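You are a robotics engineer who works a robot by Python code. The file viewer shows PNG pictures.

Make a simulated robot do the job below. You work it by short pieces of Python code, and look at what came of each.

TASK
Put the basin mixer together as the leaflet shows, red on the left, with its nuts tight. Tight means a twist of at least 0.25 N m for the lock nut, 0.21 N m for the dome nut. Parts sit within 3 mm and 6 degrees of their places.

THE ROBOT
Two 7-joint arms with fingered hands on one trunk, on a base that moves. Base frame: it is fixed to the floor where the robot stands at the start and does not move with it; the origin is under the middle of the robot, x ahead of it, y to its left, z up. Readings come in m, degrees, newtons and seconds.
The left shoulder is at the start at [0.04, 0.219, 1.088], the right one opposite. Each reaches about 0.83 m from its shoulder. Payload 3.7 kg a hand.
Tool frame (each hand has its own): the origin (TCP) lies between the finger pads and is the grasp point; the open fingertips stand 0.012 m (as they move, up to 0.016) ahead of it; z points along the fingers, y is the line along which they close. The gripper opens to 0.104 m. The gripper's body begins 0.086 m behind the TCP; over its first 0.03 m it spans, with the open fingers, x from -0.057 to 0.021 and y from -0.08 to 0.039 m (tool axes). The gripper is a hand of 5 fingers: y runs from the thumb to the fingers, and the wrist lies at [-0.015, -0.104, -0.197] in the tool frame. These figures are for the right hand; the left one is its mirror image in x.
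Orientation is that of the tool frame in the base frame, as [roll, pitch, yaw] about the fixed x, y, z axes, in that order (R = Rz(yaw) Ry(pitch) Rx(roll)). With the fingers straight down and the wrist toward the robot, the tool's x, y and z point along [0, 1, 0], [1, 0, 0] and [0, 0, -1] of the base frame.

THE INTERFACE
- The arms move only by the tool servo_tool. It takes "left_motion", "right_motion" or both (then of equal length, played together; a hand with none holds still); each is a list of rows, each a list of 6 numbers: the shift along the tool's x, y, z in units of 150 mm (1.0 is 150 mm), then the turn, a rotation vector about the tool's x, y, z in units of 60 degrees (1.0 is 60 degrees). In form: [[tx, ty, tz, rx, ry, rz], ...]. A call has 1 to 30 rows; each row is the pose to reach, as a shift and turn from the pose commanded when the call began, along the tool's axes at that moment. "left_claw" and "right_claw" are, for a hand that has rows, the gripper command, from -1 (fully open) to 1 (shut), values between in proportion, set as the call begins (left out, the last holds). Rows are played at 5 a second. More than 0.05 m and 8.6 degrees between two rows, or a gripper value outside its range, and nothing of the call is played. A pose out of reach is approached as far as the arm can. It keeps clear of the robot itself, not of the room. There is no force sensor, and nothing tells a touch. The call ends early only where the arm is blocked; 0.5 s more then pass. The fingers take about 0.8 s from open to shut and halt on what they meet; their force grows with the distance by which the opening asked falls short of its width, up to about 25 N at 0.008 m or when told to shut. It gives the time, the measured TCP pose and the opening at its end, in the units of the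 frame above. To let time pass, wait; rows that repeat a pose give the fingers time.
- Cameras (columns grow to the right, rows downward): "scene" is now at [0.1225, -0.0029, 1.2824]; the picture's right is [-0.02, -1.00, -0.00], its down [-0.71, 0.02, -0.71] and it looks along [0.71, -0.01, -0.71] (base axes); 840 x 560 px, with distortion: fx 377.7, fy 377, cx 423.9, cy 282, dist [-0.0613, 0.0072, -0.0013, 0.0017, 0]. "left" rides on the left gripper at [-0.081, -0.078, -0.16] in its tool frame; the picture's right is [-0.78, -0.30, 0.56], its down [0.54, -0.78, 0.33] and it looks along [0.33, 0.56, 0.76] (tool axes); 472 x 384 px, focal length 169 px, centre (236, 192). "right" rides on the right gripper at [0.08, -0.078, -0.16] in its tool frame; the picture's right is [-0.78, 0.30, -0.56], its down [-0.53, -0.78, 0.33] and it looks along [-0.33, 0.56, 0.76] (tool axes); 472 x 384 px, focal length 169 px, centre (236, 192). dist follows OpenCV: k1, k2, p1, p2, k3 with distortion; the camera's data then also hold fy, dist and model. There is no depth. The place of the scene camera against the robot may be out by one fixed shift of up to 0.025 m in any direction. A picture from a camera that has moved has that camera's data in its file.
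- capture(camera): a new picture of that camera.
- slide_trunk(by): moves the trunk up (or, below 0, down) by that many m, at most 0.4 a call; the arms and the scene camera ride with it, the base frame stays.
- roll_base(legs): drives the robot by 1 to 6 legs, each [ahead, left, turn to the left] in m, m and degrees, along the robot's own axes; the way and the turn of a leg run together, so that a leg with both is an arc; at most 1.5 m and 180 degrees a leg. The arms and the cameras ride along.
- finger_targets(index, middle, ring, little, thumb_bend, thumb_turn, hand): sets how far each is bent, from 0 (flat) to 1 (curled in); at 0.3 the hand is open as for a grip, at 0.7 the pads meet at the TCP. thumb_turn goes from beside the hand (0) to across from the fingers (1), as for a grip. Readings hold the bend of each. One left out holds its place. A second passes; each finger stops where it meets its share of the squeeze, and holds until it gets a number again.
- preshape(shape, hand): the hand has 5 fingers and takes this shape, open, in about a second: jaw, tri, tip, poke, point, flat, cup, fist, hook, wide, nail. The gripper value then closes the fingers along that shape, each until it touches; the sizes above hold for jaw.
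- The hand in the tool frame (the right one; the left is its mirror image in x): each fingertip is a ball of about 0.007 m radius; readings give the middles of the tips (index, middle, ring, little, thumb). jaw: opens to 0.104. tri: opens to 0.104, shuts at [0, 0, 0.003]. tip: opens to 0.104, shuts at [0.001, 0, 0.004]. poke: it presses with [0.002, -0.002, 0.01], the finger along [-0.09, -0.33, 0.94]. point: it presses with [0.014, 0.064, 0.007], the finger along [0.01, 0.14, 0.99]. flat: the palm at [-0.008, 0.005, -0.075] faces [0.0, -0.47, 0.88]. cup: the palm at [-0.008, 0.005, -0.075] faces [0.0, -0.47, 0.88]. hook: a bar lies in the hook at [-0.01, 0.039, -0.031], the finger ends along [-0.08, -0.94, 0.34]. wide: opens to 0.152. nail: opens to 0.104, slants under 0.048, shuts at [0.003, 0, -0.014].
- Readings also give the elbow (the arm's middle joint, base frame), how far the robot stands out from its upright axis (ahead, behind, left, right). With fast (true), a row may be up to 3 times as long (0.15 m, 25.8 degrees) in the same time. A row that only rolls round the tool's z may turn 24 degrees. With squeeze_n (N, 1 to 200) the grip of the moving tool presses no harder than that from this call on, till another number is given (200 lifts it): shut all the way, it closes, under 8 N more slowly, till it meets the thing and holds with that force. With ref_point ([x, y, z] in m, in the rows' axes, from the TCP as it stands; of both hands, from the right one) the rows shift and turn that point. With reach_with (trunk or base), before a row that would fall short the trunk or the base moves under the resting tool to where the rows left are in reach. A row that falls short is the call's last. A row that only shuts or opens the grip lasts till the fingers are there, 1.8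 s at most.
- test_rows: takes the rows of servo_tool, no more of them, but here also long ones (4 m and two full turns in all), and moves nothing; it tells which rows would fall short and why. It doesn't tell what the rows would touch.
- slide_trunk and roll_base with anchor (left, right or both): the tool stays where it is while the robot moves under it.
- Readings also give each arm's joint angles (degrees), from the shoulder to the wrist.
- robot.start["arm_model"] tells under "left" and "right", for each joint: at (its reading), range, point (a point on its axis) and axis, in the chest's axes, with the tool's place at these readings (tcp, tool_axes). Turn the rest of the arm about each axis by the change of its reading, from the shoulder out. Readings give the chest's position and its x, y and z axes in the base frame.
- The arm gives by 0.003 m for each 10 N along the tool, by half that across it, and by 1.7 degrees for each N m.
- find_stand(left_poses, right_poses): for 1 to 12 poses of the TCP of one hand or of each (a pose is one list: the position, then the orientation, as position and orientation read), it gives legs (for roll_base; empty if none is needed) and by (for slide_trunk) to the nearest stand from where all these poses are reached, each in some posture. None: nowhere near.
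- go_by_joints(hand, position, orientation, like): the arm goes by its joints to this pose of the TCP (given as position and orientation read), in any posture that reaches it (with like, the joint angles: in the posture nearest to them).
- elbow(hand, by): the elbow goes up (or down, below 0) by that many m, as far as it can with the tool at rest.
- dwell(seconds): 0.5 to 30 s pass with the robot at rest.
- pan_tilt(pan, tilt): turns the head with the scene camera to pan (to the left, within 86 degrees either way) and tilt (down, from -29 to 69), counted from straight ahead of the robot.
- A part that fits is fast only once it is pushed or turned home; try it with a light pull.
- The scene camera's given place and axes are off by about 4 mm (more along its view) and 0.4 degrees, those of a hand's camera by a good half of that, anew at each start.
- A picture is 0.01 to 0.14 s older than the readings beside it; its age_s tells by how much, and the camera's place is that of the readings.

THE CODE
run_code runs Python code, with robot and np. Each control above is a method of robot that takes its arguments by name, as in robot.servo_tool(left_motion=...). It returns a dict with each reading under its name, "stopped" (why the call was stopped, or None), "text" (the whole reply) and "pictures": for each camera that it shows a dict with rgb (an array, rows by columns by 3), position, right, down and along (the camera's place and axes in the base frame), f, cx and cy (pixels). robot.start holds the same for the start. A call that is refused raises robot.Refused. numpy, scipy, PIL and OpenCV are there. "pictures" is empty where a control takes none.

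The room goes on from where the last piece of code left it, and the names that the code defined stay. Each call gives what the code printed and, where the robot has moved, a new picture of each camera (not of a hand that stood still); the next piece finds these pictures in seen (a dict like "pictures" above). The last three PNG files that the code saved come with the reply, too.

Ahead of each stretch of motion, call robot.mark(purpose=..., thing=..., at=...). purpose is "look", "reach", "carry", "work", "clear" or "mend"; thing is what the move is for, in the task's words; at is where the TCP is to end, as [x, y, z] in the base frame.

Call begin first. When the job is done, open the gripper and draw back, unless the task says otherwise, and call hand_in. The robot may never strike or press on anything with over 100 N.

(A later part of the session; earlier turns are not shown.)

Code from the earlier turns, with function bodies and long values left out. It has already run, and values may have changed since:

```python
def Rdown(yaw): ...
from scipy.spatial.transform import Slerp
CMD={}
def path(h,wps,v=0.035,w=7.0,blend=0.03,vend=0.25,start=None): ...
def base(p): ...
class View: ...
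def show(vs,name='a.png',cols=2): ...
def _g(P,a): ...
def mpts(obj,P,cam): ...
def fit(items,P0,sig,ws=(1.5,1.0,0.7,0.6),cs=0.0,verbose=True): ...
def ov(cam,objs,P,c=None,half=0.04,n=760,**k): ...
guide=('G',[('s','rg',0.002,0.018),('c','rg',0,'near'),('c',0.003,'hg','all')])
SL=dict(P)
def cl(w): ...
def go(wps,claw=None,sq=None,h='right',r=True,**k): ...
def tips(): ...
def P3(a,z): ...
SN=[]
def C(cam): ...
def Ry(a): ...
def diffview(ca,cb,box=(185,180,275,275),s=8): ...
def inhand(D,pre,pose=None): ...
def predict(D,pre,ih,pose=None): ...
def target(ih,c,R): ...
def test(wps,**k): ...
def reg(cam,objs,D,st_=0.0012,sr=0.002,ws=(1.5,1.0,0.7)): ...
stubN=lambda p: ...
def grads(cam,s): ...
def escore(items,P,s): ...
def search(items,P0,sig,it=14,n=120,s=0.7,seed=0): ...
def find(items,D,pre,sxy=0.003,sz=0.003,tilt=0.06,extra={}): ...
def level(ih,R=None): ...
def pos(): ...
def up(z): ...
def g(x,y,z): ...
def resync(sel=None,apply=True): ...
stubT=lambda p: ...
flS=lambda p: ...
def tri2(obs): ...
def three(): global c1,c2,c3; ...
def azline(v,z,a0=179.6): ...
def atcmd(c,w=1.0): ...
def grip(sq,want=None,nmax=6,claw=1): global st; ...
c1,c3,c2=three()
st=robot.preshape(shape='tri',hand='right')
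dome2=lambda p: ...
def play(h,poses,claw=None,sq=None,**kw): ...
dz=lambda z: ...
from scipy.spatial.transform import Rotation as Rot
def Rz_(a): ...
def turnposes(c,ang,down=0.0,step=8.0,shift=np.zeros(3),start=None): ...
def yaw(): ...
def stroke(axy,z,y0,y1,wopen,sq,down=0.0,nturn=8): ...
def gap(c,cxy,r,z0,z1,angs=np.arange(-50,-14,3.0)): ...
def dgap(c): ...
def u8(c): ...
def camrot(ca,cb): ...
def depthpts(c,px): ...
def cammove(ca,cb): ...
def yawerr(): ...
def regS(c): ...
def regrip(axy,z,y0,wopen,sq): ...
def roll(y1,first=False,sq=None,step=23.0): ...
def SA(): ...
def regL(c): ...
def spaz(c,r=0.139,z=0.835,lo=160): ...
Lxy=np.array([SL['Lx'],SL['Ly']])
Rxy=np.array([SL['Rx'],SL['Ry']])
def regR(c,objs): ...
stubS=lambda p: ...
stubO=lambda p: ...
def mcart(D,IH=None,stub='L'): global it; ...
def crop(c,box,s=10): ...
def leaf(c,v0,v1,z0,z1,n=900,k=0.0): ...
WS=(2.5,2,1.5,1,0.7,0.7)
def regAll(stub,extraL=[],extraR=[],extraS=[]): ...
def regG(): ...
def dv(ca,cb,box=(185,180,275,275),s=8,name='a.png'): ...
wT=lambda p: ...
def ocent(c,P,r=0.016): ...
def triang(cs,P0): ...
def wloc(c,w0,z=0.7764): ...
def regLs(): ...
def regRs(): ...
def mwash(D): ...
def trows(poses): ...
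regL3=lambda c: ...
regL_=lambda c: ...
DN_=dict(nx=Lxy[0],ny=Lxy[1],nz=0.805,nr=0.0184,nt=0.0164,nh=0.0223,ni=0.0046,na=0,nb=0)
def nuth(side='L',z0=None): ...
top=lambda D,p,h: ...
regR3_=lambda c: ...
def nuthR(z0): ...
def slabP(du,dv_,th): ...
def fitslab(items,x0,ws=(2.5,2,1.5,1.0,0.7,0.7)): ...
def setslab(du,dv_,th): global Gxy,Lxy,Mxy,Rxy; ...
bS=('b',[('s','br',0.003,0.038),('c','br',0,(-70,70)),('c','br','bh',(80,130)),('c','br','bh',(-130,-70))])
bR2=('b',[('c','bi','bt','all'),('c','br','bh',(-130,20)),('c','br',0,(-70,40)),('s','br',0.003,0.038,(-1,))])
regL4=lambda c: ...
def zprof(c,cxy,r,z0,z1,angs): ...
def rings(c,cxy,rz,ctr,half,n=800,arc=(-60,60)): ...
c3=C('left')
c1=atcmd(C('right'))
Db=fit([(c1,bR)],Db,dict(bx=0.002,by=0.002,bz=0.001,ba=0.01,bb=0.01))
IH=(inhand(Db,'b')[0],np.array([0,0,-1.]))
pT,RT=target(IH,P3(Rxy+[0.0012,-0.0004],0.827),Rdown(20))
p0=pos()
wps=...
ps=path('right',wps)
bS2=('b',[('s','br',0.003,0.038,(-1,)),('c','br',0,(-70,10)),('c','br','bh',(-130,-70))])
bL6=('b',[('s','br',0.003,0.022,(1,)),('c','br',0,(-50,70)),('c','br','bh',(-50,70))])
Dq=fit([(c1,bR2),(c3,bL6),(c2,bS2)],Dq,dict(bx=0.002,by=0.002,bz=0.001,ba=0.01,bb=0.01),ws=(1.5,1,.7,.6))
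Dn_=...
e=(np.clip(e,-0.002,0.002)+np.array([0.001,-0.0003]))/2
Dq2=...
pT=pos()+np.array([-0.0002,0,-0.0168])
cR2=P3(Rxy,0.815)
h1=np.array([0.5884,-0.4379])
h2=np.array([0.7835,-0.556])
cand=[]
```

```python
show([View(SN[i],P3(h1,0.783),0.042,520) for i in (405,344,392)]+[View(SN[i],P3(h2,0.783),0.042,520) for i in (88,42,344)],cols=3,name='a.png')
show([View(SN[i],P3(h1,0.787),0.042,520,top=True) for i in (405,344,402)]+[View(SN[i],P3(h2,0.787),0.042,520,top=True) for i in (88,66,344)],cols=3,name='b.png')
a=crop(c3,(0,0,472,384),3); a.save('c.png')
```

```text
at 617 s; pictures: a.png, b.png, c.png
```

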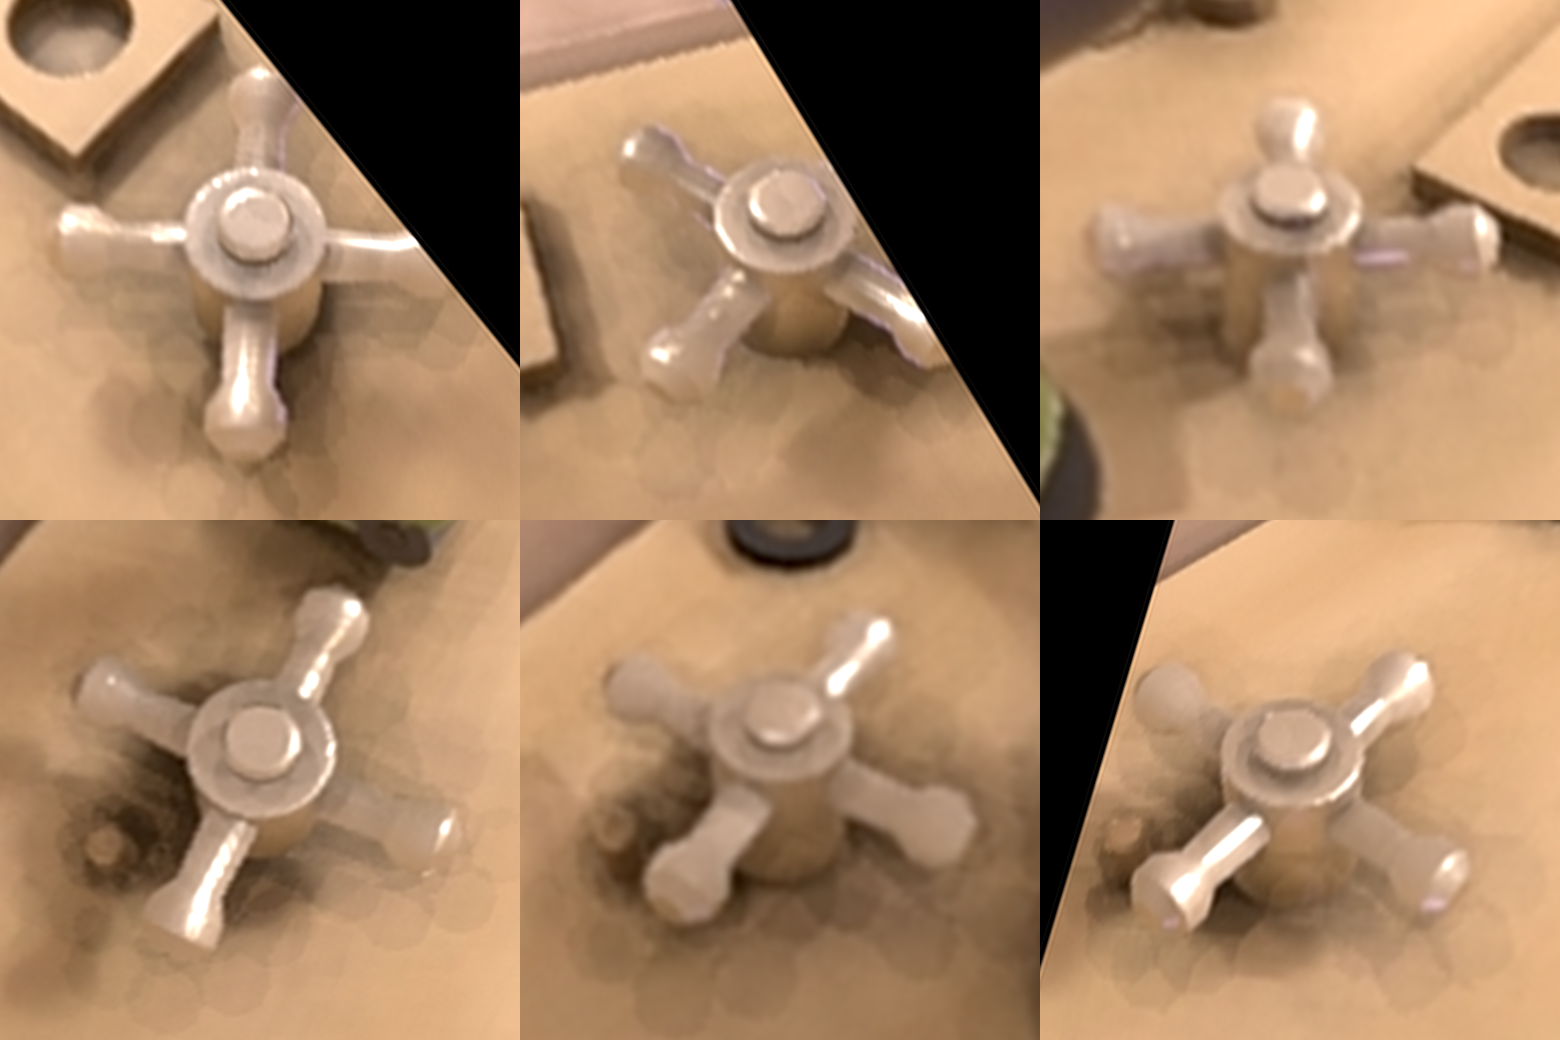

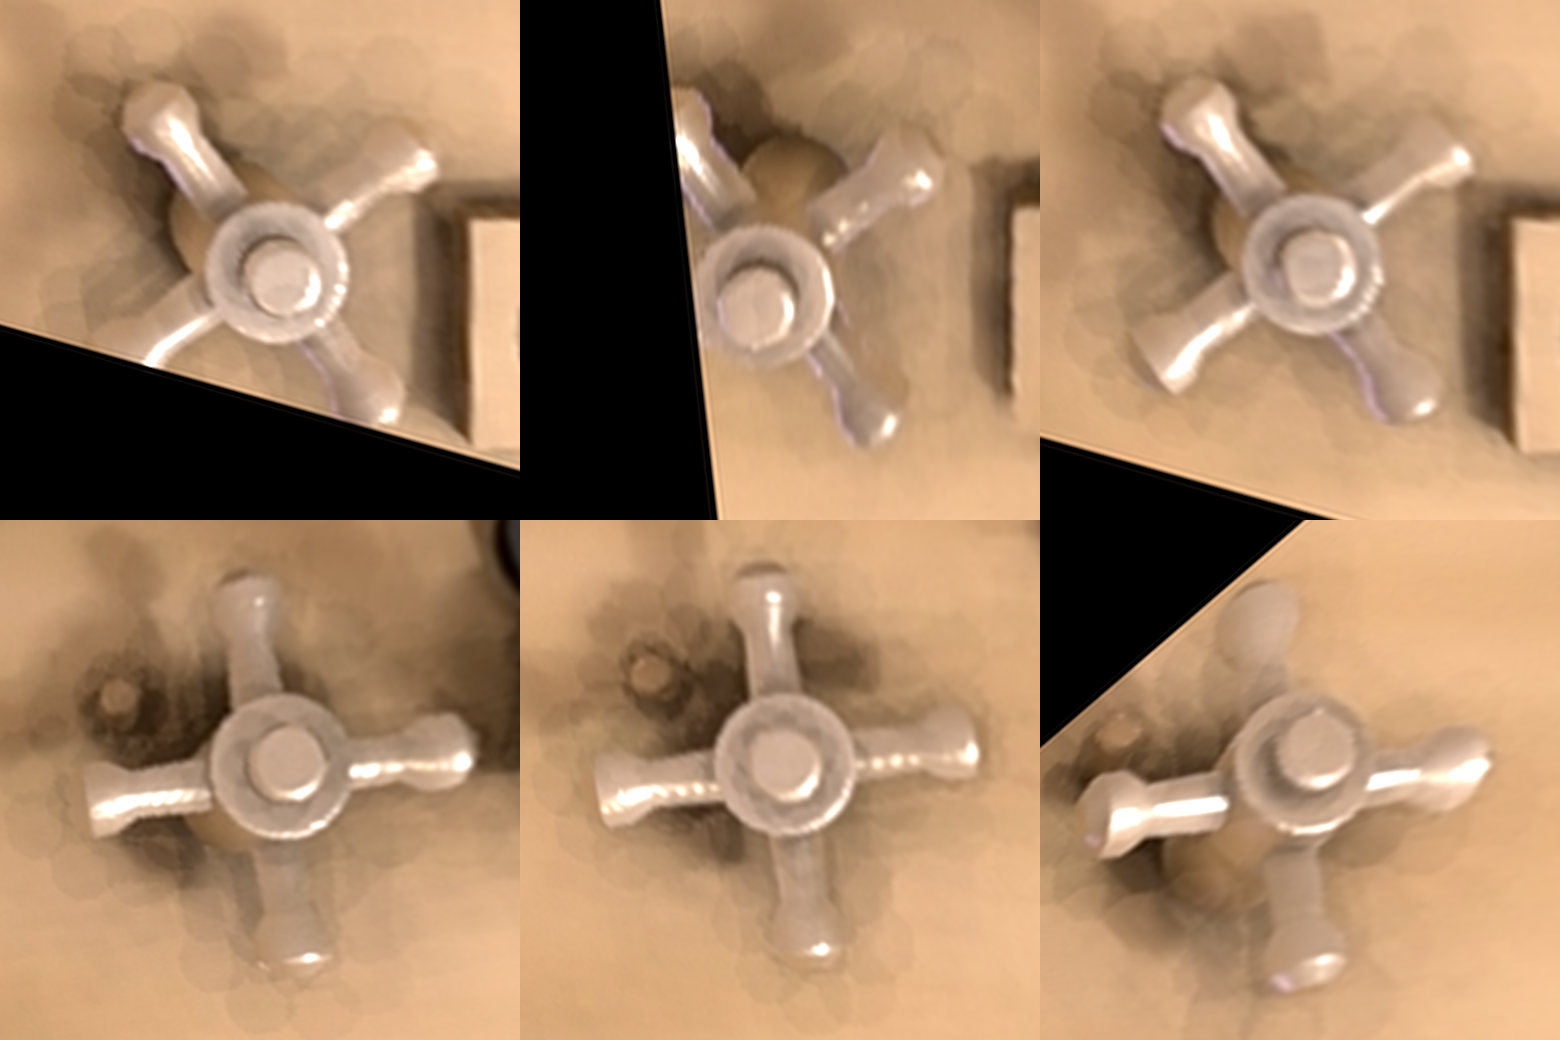

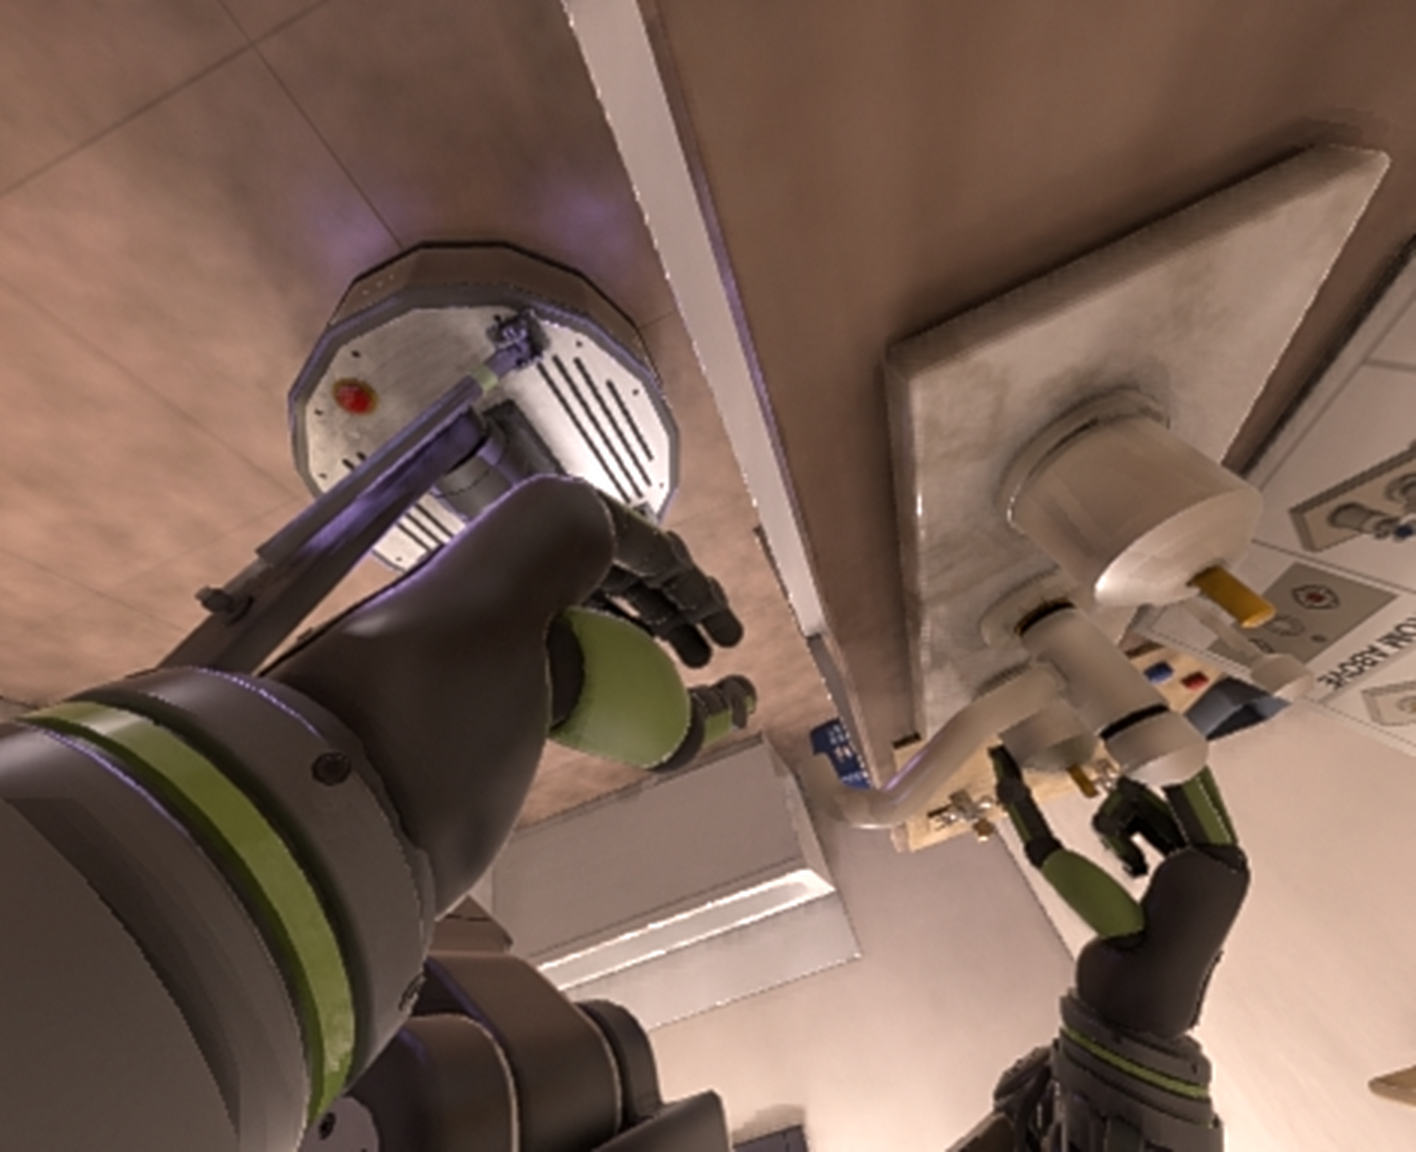

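```python
if 'mpts0' not in globals(): mpts0=mpts
def hframe(P,pre):
    c=np.array([P[pre+'x'],P[pre+'y'],P[pre+'z']]); a=np.array([P.get(pre+'a',0),P.get(pre+'b',0),1.]); a/=np.linalg.norm(a)
    t=P[pre+'t']; e=np.array([np.cos(t),np.sin(t),0]); e-=a*(e@a); e/=np.linalg.norm(e); return c,a,e,np.cross(a,e)
def mpts(obj,P,cam):
    pre,E=obj; A=[e for e in E if e[0]=='a']; O=[e for e in E if e[0]!='a']; X=[];T=[]
    if O: x,t=mpts0((pre,O),P,cam); X.append(x);T.append(t)
    for e in A:   # ('a',k,r,s0,s1,sides)
        c,a,e1,e2=hframe(P,pre); d=[e1,e2,-e1,-e2][e[1]]; r=_g(P,e[2]); o=c+a*P['ha']
        w=cam.o-o; w=w-d*(w@d); D=np.linalg.norm(w); w/=D; n=np.cross(d,w); th=np.arccos(r/D); ss=np.linspace(e[3],e[4],5)[:,None]
        for sg in (e[5] if len(e)>5 else (1,-1)):
            X.append(o+d*ss+r*(np.cos(th)*w+sg*np.sin(th)*n)); T.append(np.tile(d,(5,1)))
    return np.vstack(X),np.vstack(T)
def arms(ks,s0=0.015): return [('a',k,'ra',s0,0.021) for k in ks]+[('a',k,'rk',0.026,0.029) for k in ks]
def hobj(pre,ks,bottom=None): return (pre,[('c','hr','hh','all'),('c','pr','ph','all')]+arms(ks)+([('c','hr',0,bottom)] if bottom else []))
DH=dict(hr=0.0108,hh=0.026,pr=0.0055,ph=0.029,ra=0.0042,rk=0.0056,ha=0.0185,
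        px=0.5884,py=-0.4379,pz=0.7655,pt=np.radians(37.3),qx=0.7835,qy=-0.556,qz=0.7655,qt=np.radians(7.5))
import copy
ids1=[(405,[0,3]),(402,[0,1,2,3]),(392,[0,1,2]),(344,[2,3])]; ids2=[(88,[0,1,2,3]),(66,[0,1,2,3]),(42,[0,1,2]),(344,[1,2,3])]
for i,k in ids1+ids2: atcmd(SN[i])
it=[(SN[i],hobj('p',k)) for i,k in ids1]+[(SN[i],hobj('q',k)) for i,k in ids2]
sig=dict(px=0.002,py=0.002,pt=0.03,qx=0.002,qy=0.002,qt=0.03,hr=0.0006,hh=0.002,pr=0.0005,ph=0.002,ra=0.0004,rk=0.0004,ha=0.002)
DH=fit(it,DH,sig,ws=(2,1.5,1,0.7,0.6),cs=0.0008)
print(np.degrees([DH['pt'],DH['qt']]))
show([ov(c,[o],DH,P3((DH[o[0]+'x'],DH[o[0]+'y']),0.783),0.04,400) for c,o in it],cols=4)
```

```text
px=588.9(0.4) py=-438.7(0.3) pt=639.7(1.8) qx=783.3(0.4) qy=-555.6(0.4) qt=139.5(1.2) hr=11.1(0.0) hh=27.3(0.5) pr=5.8(0.0) ph=30.1(0.5) ra=3.9(0.0) rk=6.0(0.0) ha=19.4(0.5) | med res 0.18 px
cam shifts mm [[0.4, 0.1, -0.1], [-0.4, -0.2, -0.1], [-1.6, -0.6, -0.7], [0.5, -1.7, 0.0], [0.0, 2.1, -0.0], [0.1, 0.5, -0.5], [1.0, -0.2, 0.8]]
[36.6519  7.9947]
at 617 s; pictures: a.png
```

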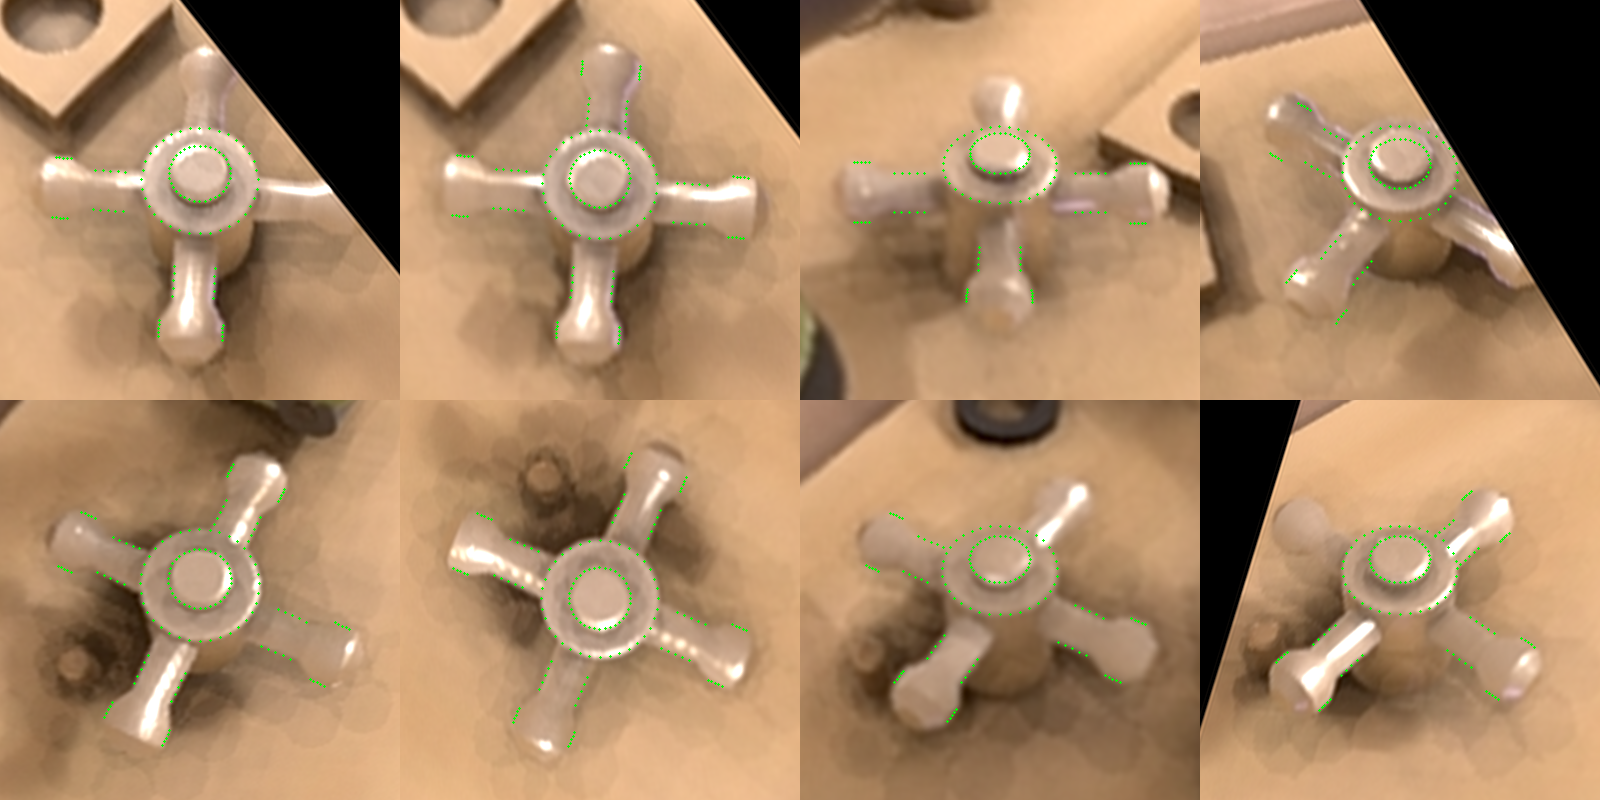

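```python
robot.mark(purpose='clear',thing='right bell',at=base(P3(pos()[:2],0.875)))
go([(pos()+dz(0.003),None,0.003)],claw=cl(0.066))
assert st['right_grip_width']>0.056
h1=np.array([DH['px'],DH['py']]); yh=np.degrees(DH['pt'])-45
pT=P3(h1+0.0025*Rdown(yh)[:2,1],0.826)
wps=[(P3(pos()[:2],0.868),None,0.025),(P3((0.605,-0.17),0.882),Rdown(15)),(P3(pT[:2]+[0,0.02],0.855),Rdown(yh+2),0.04),(pT,Rdown(yh),0.02)]
if test(wps):
    robot.mark(purpose='reach',thing='left cross handle',at=base(pT))
    go(wps)
    three(); atcmd(c1)
    o1=hobj('p',[0,1,3])
    DH=fit([(c1,o1)],DH,dict(px=0.002,py=0.002,pt=0.02),ws=(2,1.5,1,0.7,0.6)); print(np.degrees(DH['pt']))
    regL4(c3); reg(c2,[flS('L'),flS('R'),flS('M')],SL,ws=WS); cfree=(c3,c2)
    show([ov(c1,[o1],DH,P3(h1,0.785),0.05,700),rings(c3,Rxy,[(0.0256,0.8264),(0.0046,0.8364),(0.0039,0.854)],P3(Rxy,0.83),0.05,700)])
```

```text
right t 618.0 at [ 0.6082 -0.1249  0.8188] err mm [-0.3 -0.  -0.7] rot [-0.16  0.15 -0.1 ] w 0.0665 elb [ 0.535 -0.467  1.036] q [79, 24, -94, 121, -140, 81, -99]
14 every row is in reach
right t 621.9 at [ 0.5898 -0.4393  0.8269] err mm [-1.6 -0.2  0.9] rot [-0.01 -0.1   0.05] w 0.0682 elb [ 0.306 -0.667  1.07 ] q [75, 82, -90, 136, -138, 67, -106]
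px=589.8(0.1) py=-438.4(0.1) pt=635.1(5.3) | med res 0.19 px
36.38648885460292
reg left [-0.4 -3.  -0.  -0.1 -0.  -2.2] med 0.20 n 115/126
reg scene [-0.6 -0.1 -0.2 -0.1  0.8 -0.4] med 0.30 n 106/123
at 622 s; pictures: scene, right, a.png
```

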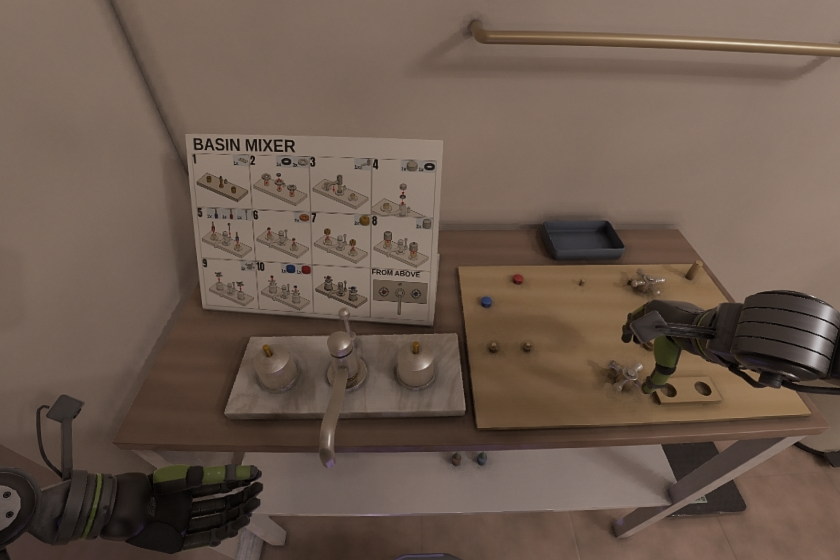

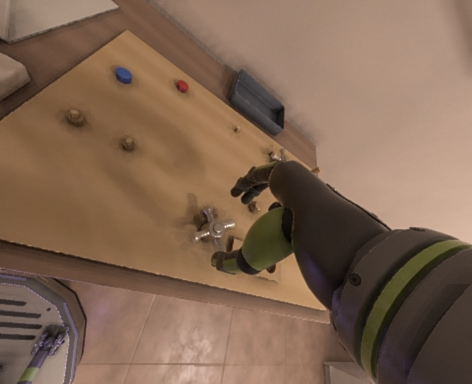

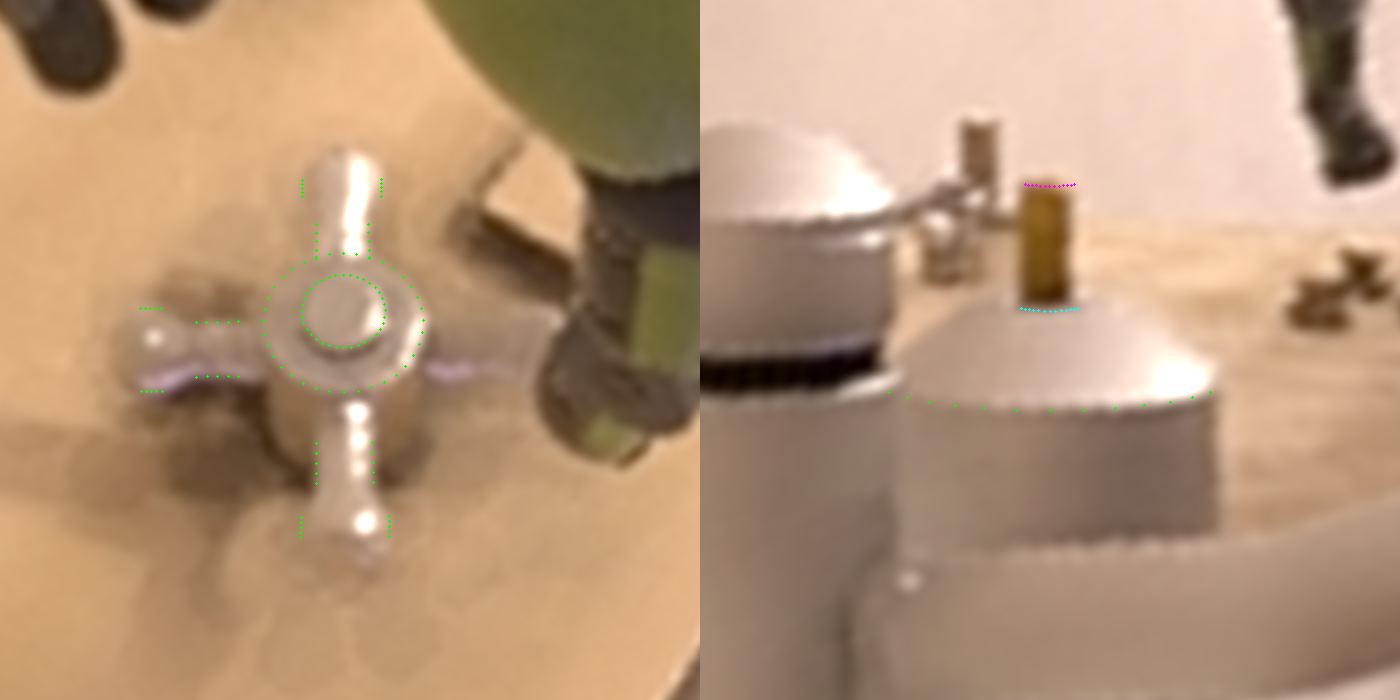

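```python
h1=np.array([DH['px'],DH['py']]); yh=np.degrees(DH['pt'])-45
pT=P3(h1+0.0025*Rdown(yh)[:2,1],0.7883)
robot.mark(purpose='reach',thing='left cross handle',at=base(pT))
go([(pT+dz(0.018),Rdown(yh),0.02),(pT,None,0.012)],claw=cl(0.058))
grip(12,want=0.042); 
c1=atcmd(C('right')); cgrip=c1
o2=('p',[('c','hr','hh','all'),('c','pr','ph','all')]+arms([1]))
Dg=fit([(c1,o2)],{**DH,'pa':0,'pb':0},dict(px=0.002,py=0.002,pz=0.0005,pt=0.03,pa=0.01,pb=0.01),ws=(2,1.5,1,0.7,0.6)); print(np.degrees(Dg['pt']),inhand(Dg,'p'))
show([ov(c1,[hobj('p',[0,1,2,3])],Dg,P3(h1,0.785),0.04,700),View(c1,P3(h1,0.785),0.04,700)])
```

```text
right t 623.4 at [ 0.5903 -0.4392  0.7899] err mm [-1.9 -0.5  1.6] rot [ 0.18 -0.13 -0.19] w 0.0585 elb [ 0.314 -0.666  1.061] q [70, 80, -93, 134, -146, 64, -101]
right t 625.3 at [ 0.5904 -0.4392  0.7896] err mm [-1.8 -0.4  1.3] rot [ 0.18 -0.13 -0.19] w 0.019 elb [ 0.314 -0.666  1.061] q [70, 79, -93, 134, -147, 64, -101]
 w 0.0166 w 0.0166
[[ 0.0091  0.0127  0.0043]
 [-0.0091  0.012   0.0033]
 [ 0.0006 -0.0198  0.0035]]
px=589.5(0.4) py=-438.5(0.4) pz=765.3(0.5) pt=660.4(7.8) pa=1.0(9.6) pb=-0.8(9.4) | med res 0.24 px
37.83572420970747 (array([-0.0001, -0.0028,  0.023 ]), array([-0.0007,  0.0012, -1.    ]))
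at 626 s; pictures: scene, right, a.png
```

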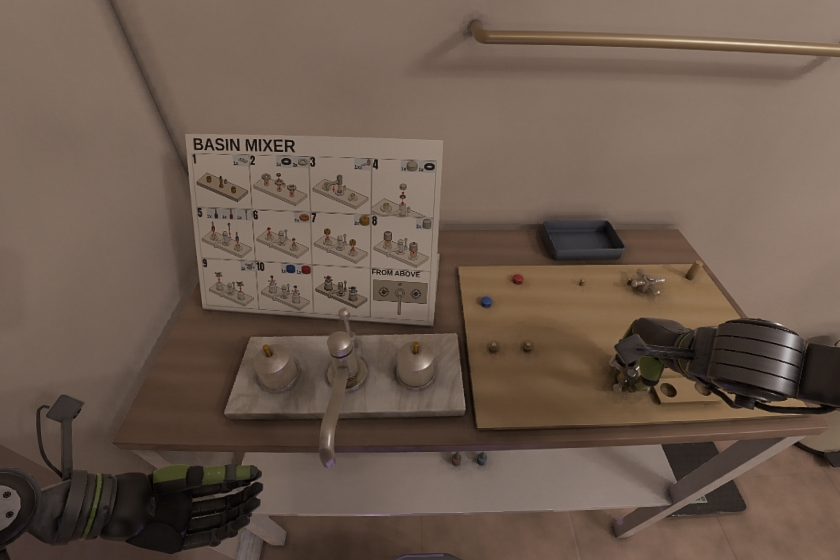

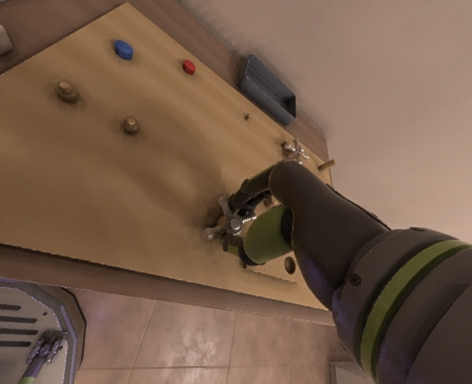

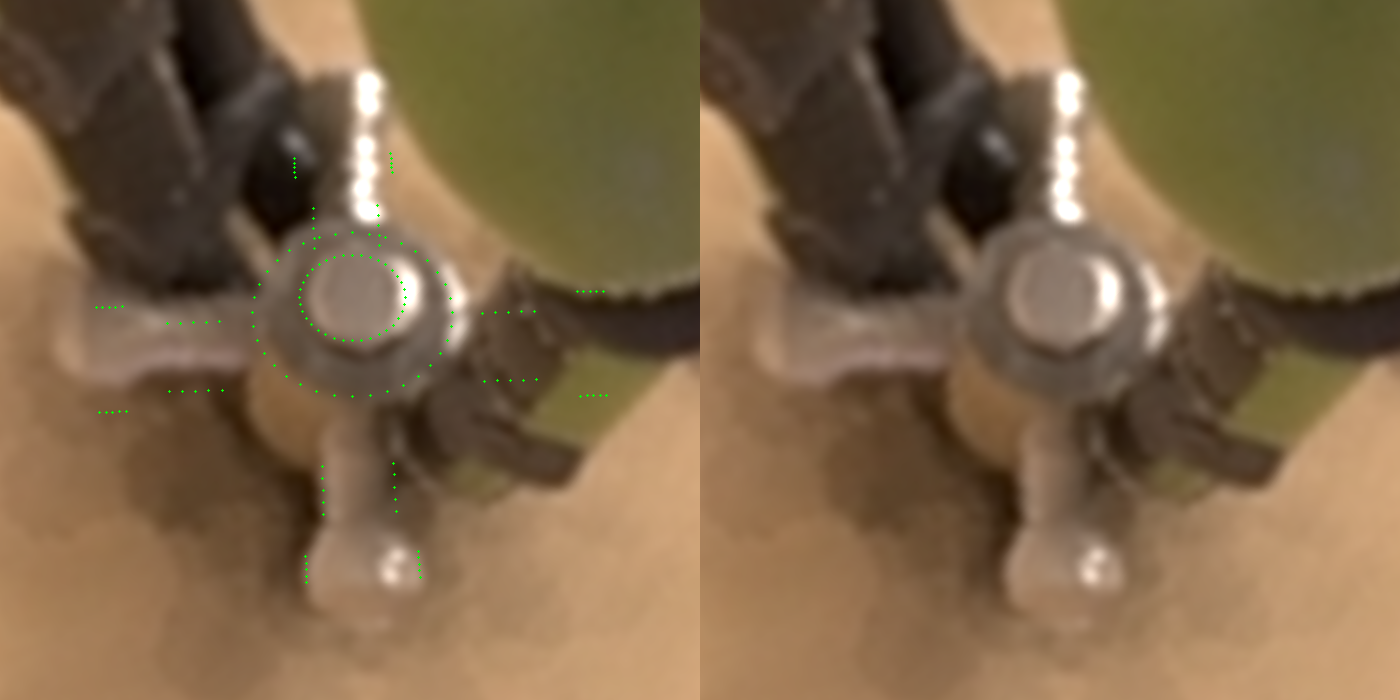

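```python
three(); atcmd(c1)
yv=Rdown(yh)[:2,1]
best=[]
o3=('p',[('c','hr','hh','all'),('c','pr','ph','all'),('c','hr',0,(-80,-10))]+arms([1])+[('a',0,'ra',0.013,0.021,(1,)),('a',0,'rk',0.026,0.029,(1,))])
for tl in (0.15,0.25,0.35):
    D0={**Dg,'pa':-tl*yv[0],'pb':-tl*yv[1],'px':Dg['px']+(tl*0.024)*yv[0],'py':Dg['py']+(tl*0.024)*yv[1],'pz':0.7655+0.011*tl}
    D1=search([(c1,o3)],D0,dict(px=0.0015,py=0.0015,pz=0.001,pt=0.04,pa=0.06,pb=0.06))
    D1=fit([(c1,o3)],D1,dict(px=0.002,py=0.002,pz=0.001,pt=0.03,pa=0.05,pb=0.05),ws=(1,0.7,0.6)); best.append((escore([(c1,o3)],D1,0.7),D1))
print([b[0] for b in best]); Dt=max(best,key=lambda b:b[0])[1]; print(inhand(Dt,'p'))
show([ov(c1,[hobj('p',[0,1,2,3],(-80,80))],Dt,P3(h1,0.785),0.04,600),ov(c2,[hobj('p',[0,1,2,3],(-80,80))],Dt,P3(h1,0.785),0.04,600),ov(c3,[hobj('p',[0,1,2,3],(-80,80))],Dt,P3(h1,0.785),0.05,600)],cols=3)
```

```text
px=593.2(0.6) py=-440.8(0.5) pz=769.7(0.8) pt=657.1(7.3) pa=-205.7(15.8) pb=118.6(11.6) | med res 0.20 px
px=593.4(0.5) py=-441.0(0.5) pz=769.7(0.8) pt=656.7(7.3) pa=-211.6(15.3) pb=122.7(11.4) | med res 0.21 px
px=593.6(0.6) py=-441.0(0.5) pz=770.1(0.8) pt=660.6(7.3) pa=-225.3(15.9) pb=130.3(11.3) | med res 0.20 px
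[np.float64(260.68433193706204), np.float64(261.7429870109881), np.float64(258.1925045449591)]
(array([-0.002 ,  0.0015,  0.0186]), array([ 0.087 , -0.2211, -0.9714]))
at 626 s; pictures: a.png
```

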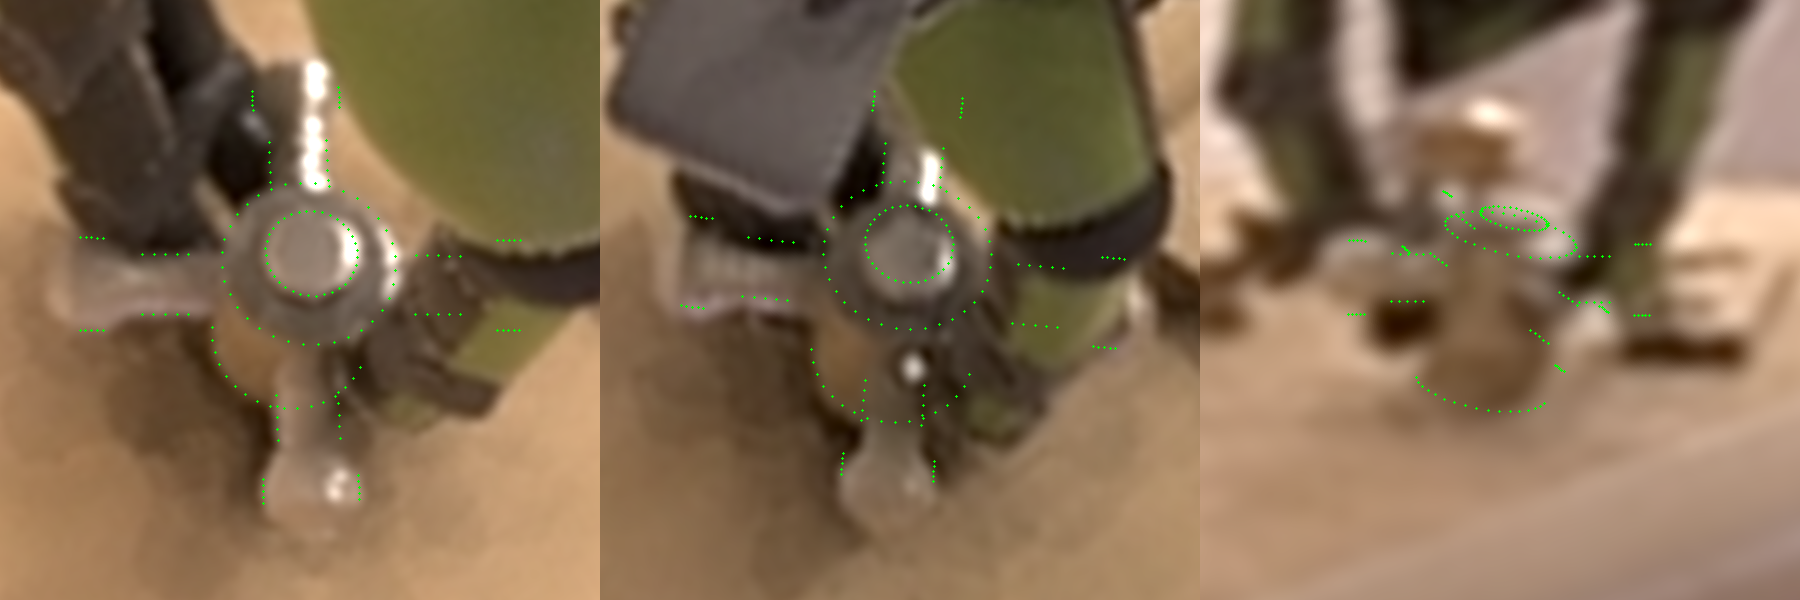

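```python
def hin(D,pre='p',pose=None):
    p,R=pose or CMD['right']; c,a,e1,e2=hframe(D,pre); return R.T@(c-p),R.T@np.c_[e1,e2,a]
def htarget(ih,c,az):
    R=Rz_(az)@ih[1].T; return np.array(c)-R@ih[0],R
def hpred(D,ih,pre='p',pose=None):
    p,R=pose or CMD['right']; c=p+R@ih[0]; M=R@ih[1]; a=M[:,2]; e=M[:,0]-a*M[2,0]/a[2]
    return {**D,pre+'x':c[0],pre+'y':c[1],pre+'z':c[2],pre+'a':a[0]/a[2],pre+'b':a[1]/a[2],pre+'t':np.arctan2(e[1],e[0])}
slaz=np.degrees(np.arctan2(*(Lxy-Rxy)[::-1]))-90; print('slab az',slaz)
HI=hin(Dt)
pT,RT=htarget(HI,P3(Lxy+[-0.0005,0.0012],0.862),90+slaz)
p0,R0=CMD['right']; sl=Slerp([0,1],Rot.from_matrix([R0,RT])); Rm=lambda f:sl(f).as_matrix()
wps=[(p0+dz(0.012),None,0.008),(p0+np.array([0,0.02,0.07]),Rm(0.05),0.03),(P3((0.598,-0.2),0.912),Rm(0.5),0.04),(P3(pT[:2]+[0,-0.025],0.912),RT,0.04),(P3(pT[:2],0.898),RT,0.015),(pT,RT,0.01)]
ps=path('right',wps); print([(float(round(p[1],3)),float(round(p[2]-0.02,3))) for p,R in ps])
if test(wps):
    robot.mark(purpose='carry',thing='left cross handle',at=base(pT))
    go(wps); print(tips()[[0,1,4]])
    three(); regR(c1,[flS('L'),flS('M'),flS('R'),guide]); regL4(c3); reg(c2,[flS('L'),flS('R'),flS('M')],SL,ws=WS)
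    dv(cgrip,c1,name='b.png',box=(185,180,275,270),s=8)
    Dp=hpred(Dt,HI); cL=P3(Lxy,0.865); oA=hobj('p',[0,1,2,3],(-80,80))
    show([ov(c3,[oA],Dp,cL,0.04,600),ov(c1,[oA],Dp,cL,0.04,600),ov(c2,[oA],Dp,cL,0.04,600)],cols=3,name='a.png')
```

```text
slab az 0.13672782352311685
[(-0.439, 0.77), (-0.438, 0.778), (-0.433, 0.797), (-0.422, 0.823), (-0.397, 0.842), (-0.359, 0.853), (-0.32, 0.863), (-0.281, 0.872), (-0.241, 0.882), (-0.202, 0.889), (-0.162, 0.892), (-0.121, 0.892), (-0.081, 0.892), (-0.04, 0.892), (0.0, 0.892), (0.038, 0.891), (0.064, 0.887), (0.076, 0.88), (0.082, 0.871), (0.082, 0.863), (0.082, 0.861)]
21 every row is in reach
right t 631.0 at [0.6064 0.0844 0.8794] err mm [ 0.4  2.3 -1.2] rot [-0.07 -0.36 -0.38] w 0.016 elb [ 0.548 -0.273  1.085] q [90, -11, -88, 76, -105, 71, -132]
[[ 0.0081  0.0113  0.0043]
 [-0.0091  0.012   0.0033]
 [ 0.0006 -0.0198  0.0035]]
reg right [-0.2 -0.  -0.2  0.9 -0.1 -4.9] med 0.32 n 165/191
reg left [-0.7 -1.5 -0.  -0.1 -0.2 -1.8] med 0.21 n 120/126
reg scene [-0.5 -0.  -0.4  0.2  1.  -0.8] med 0.23 n 109/123
at 631 s; pictures: scene, right, b.png, a.png
```

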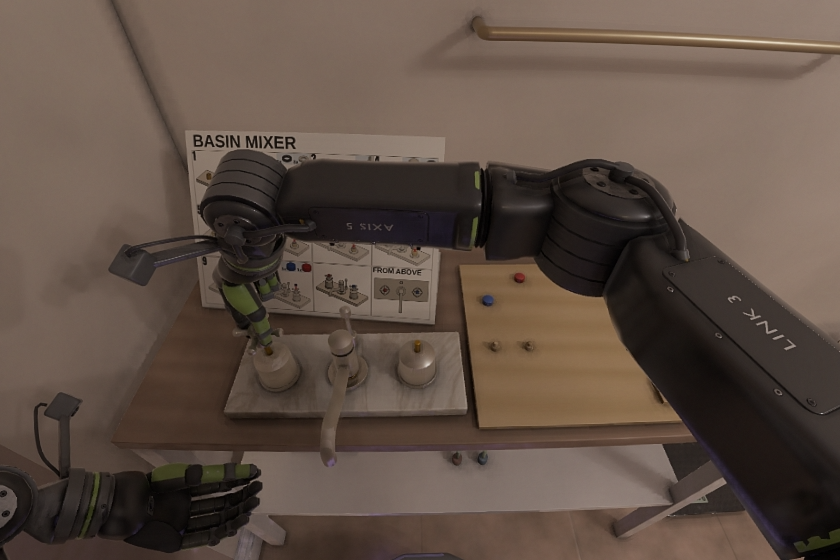

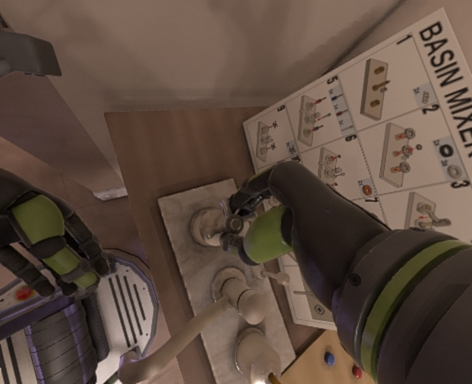

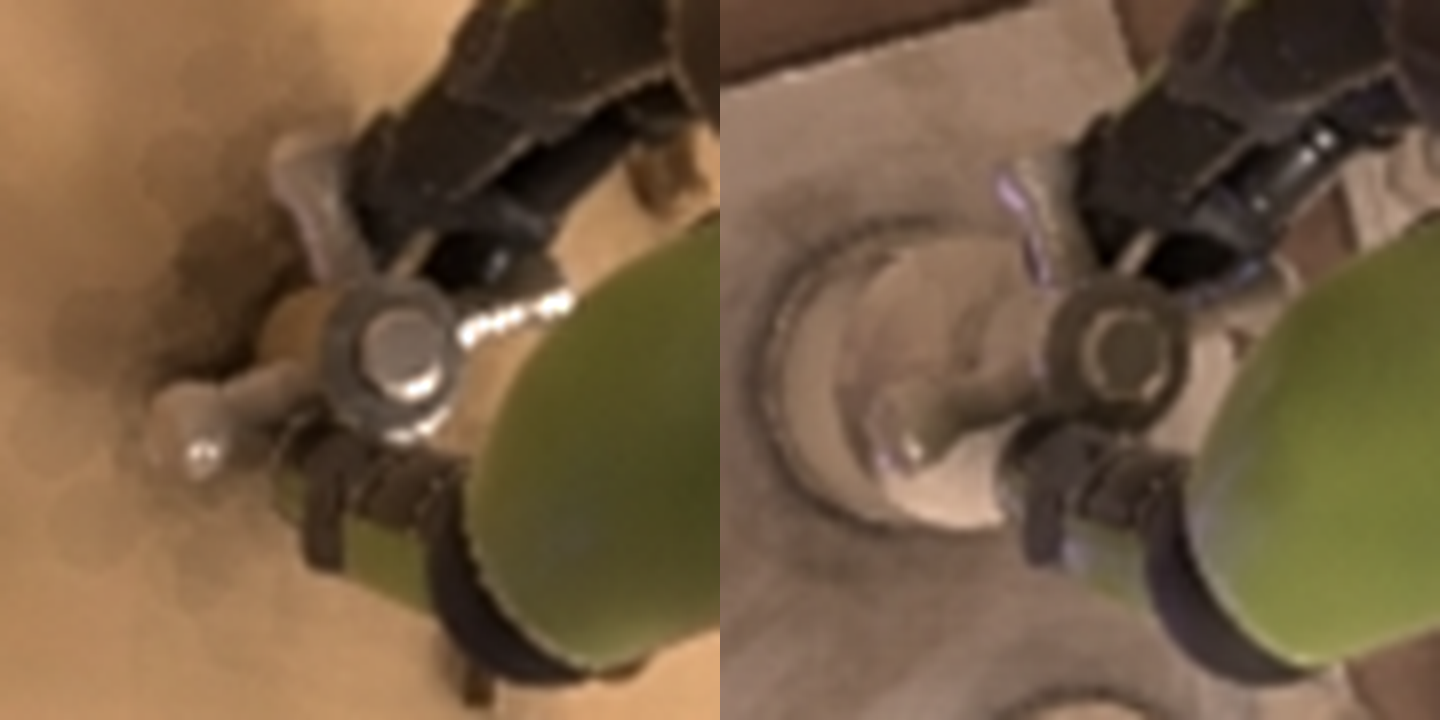

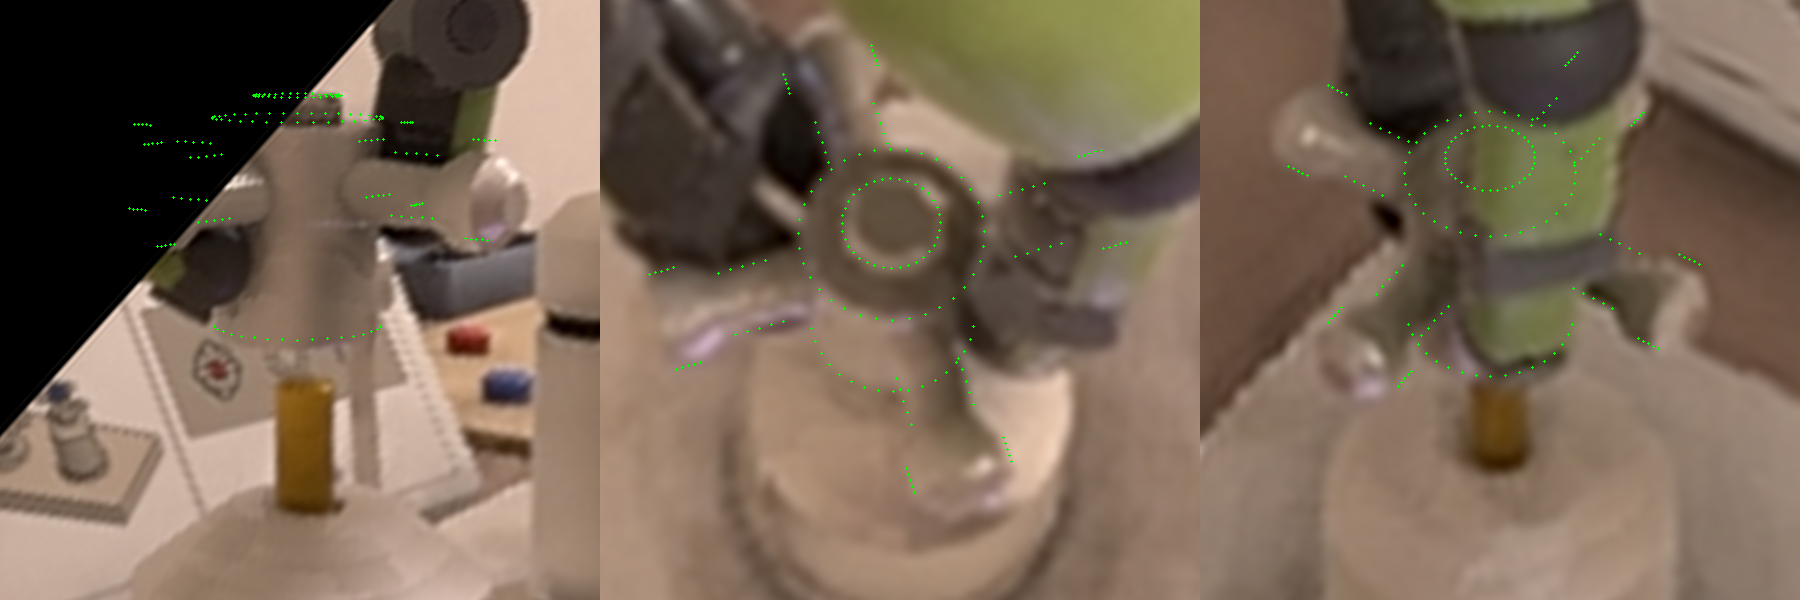

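```python
def bellO(p,rim=(-100,100)): return (p,[('c',0.0254,0.0469,rim),('s',0.0254,0.012,0.042)])
def stemO(p,z0=0.0595,z1=0.072): return (p,[('s',0.0037,z0,z1)])
reg(c1,[flS('L'),flS('M'),flS('R'),guide,bellO('L',(-110,-50)),('L',[('c',0.0254,0.0469,(20,100))])],SL,st_=0.0015,sr=0.004,ws=(1.5,1,0.7,0.7))
Dst=fit([(c3,stemO('L')),(c2,stemO('L',0.058,0.068)),(cfree[1],stemO('L')),(cfree[0],stemO('L'))],SL,dict(Lx=0.001,Ly=0.001)); 
oL=('p',[('c','hr0',0,(-80,80)),('c','hr','hh',(-20,80)),('s','pr','hh+0.0005','ph-0.0003',(1,)),('c','pr','ph',(0,80))])
print(np.degrees(Dp['pt']))
# arm k: 0->+v 1->-u 2->-v 3->+u
oL=(oL[0],oL[1]+[('a',1,'ra',0.013,0.02),('a',0,'ra',0.011,0.017)])
oR=('p',[('c','hr','hh','all'),('c','pr','ph','all'),('a',1,'ra',0.015,0.021),('a',1,'rk',0.026,0.029),('a',0,'ra',0.013,0.021,(1,)),('a',0,'rk',0.026,0.029,(1,))])
oS=('p',[('a',0,'rk',0.026,0.029),('a',2,'rk',0.026,0.029),('a',1,'rk',0.026,0.029),('a',2,'ra',0.016,0.021),('a',1,'ra',0.016,0.021)])
it=[(c3,oL),(c1,oR),(c2,oS)]
D0={**Dp,'hr0':0.0113,'pz':Dp['pz']-0.001}
sig=dict(px=0.001,py=0.001,pz=0.001,pt=0.03,pa=0.03,pb=0.03,ha=0.001)
Dq=search(it,D0,sig); Dq=fit(it,Dq,{**sig,'hr0':0.0005,'hh':0.0005,'ph':0.0005},ws=(1,.7,.6))
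DD={**Dq,**Dst}
show([ov(c3,[oL,stemO('L'),bellO('L')],DD,cL,0.04,600),ov(c1,[oR,stemO('L'),bellO('L'),flS('L')],DD,cL,0.04,600),ov(c2,[oS,stemO('L'),bellO('L')],DD,cL,0.04,600)],cols=3,name='a.png')
```

```text
reg right [ 0.8  0.8 -0.1 -0.3 -0.7 -7. ] med 0.30 n 203/223
Lx=604.0(0.1) Ly=78.4(0.1) | med res 0.20 px
90.13672782352313
px=604.9(0.2) py=80.5(0.3) pz=860.8(0.2) pt=1560.6(6.5) pa=-1.7(7.7) pb=-14.7(9.1) ha=19.4(0.2) hr0=11.4(0.3) hh=27.8(0.2) ph=29.9(0.2) | med res 0.26 px
at 631 s; pictures: a.png
```

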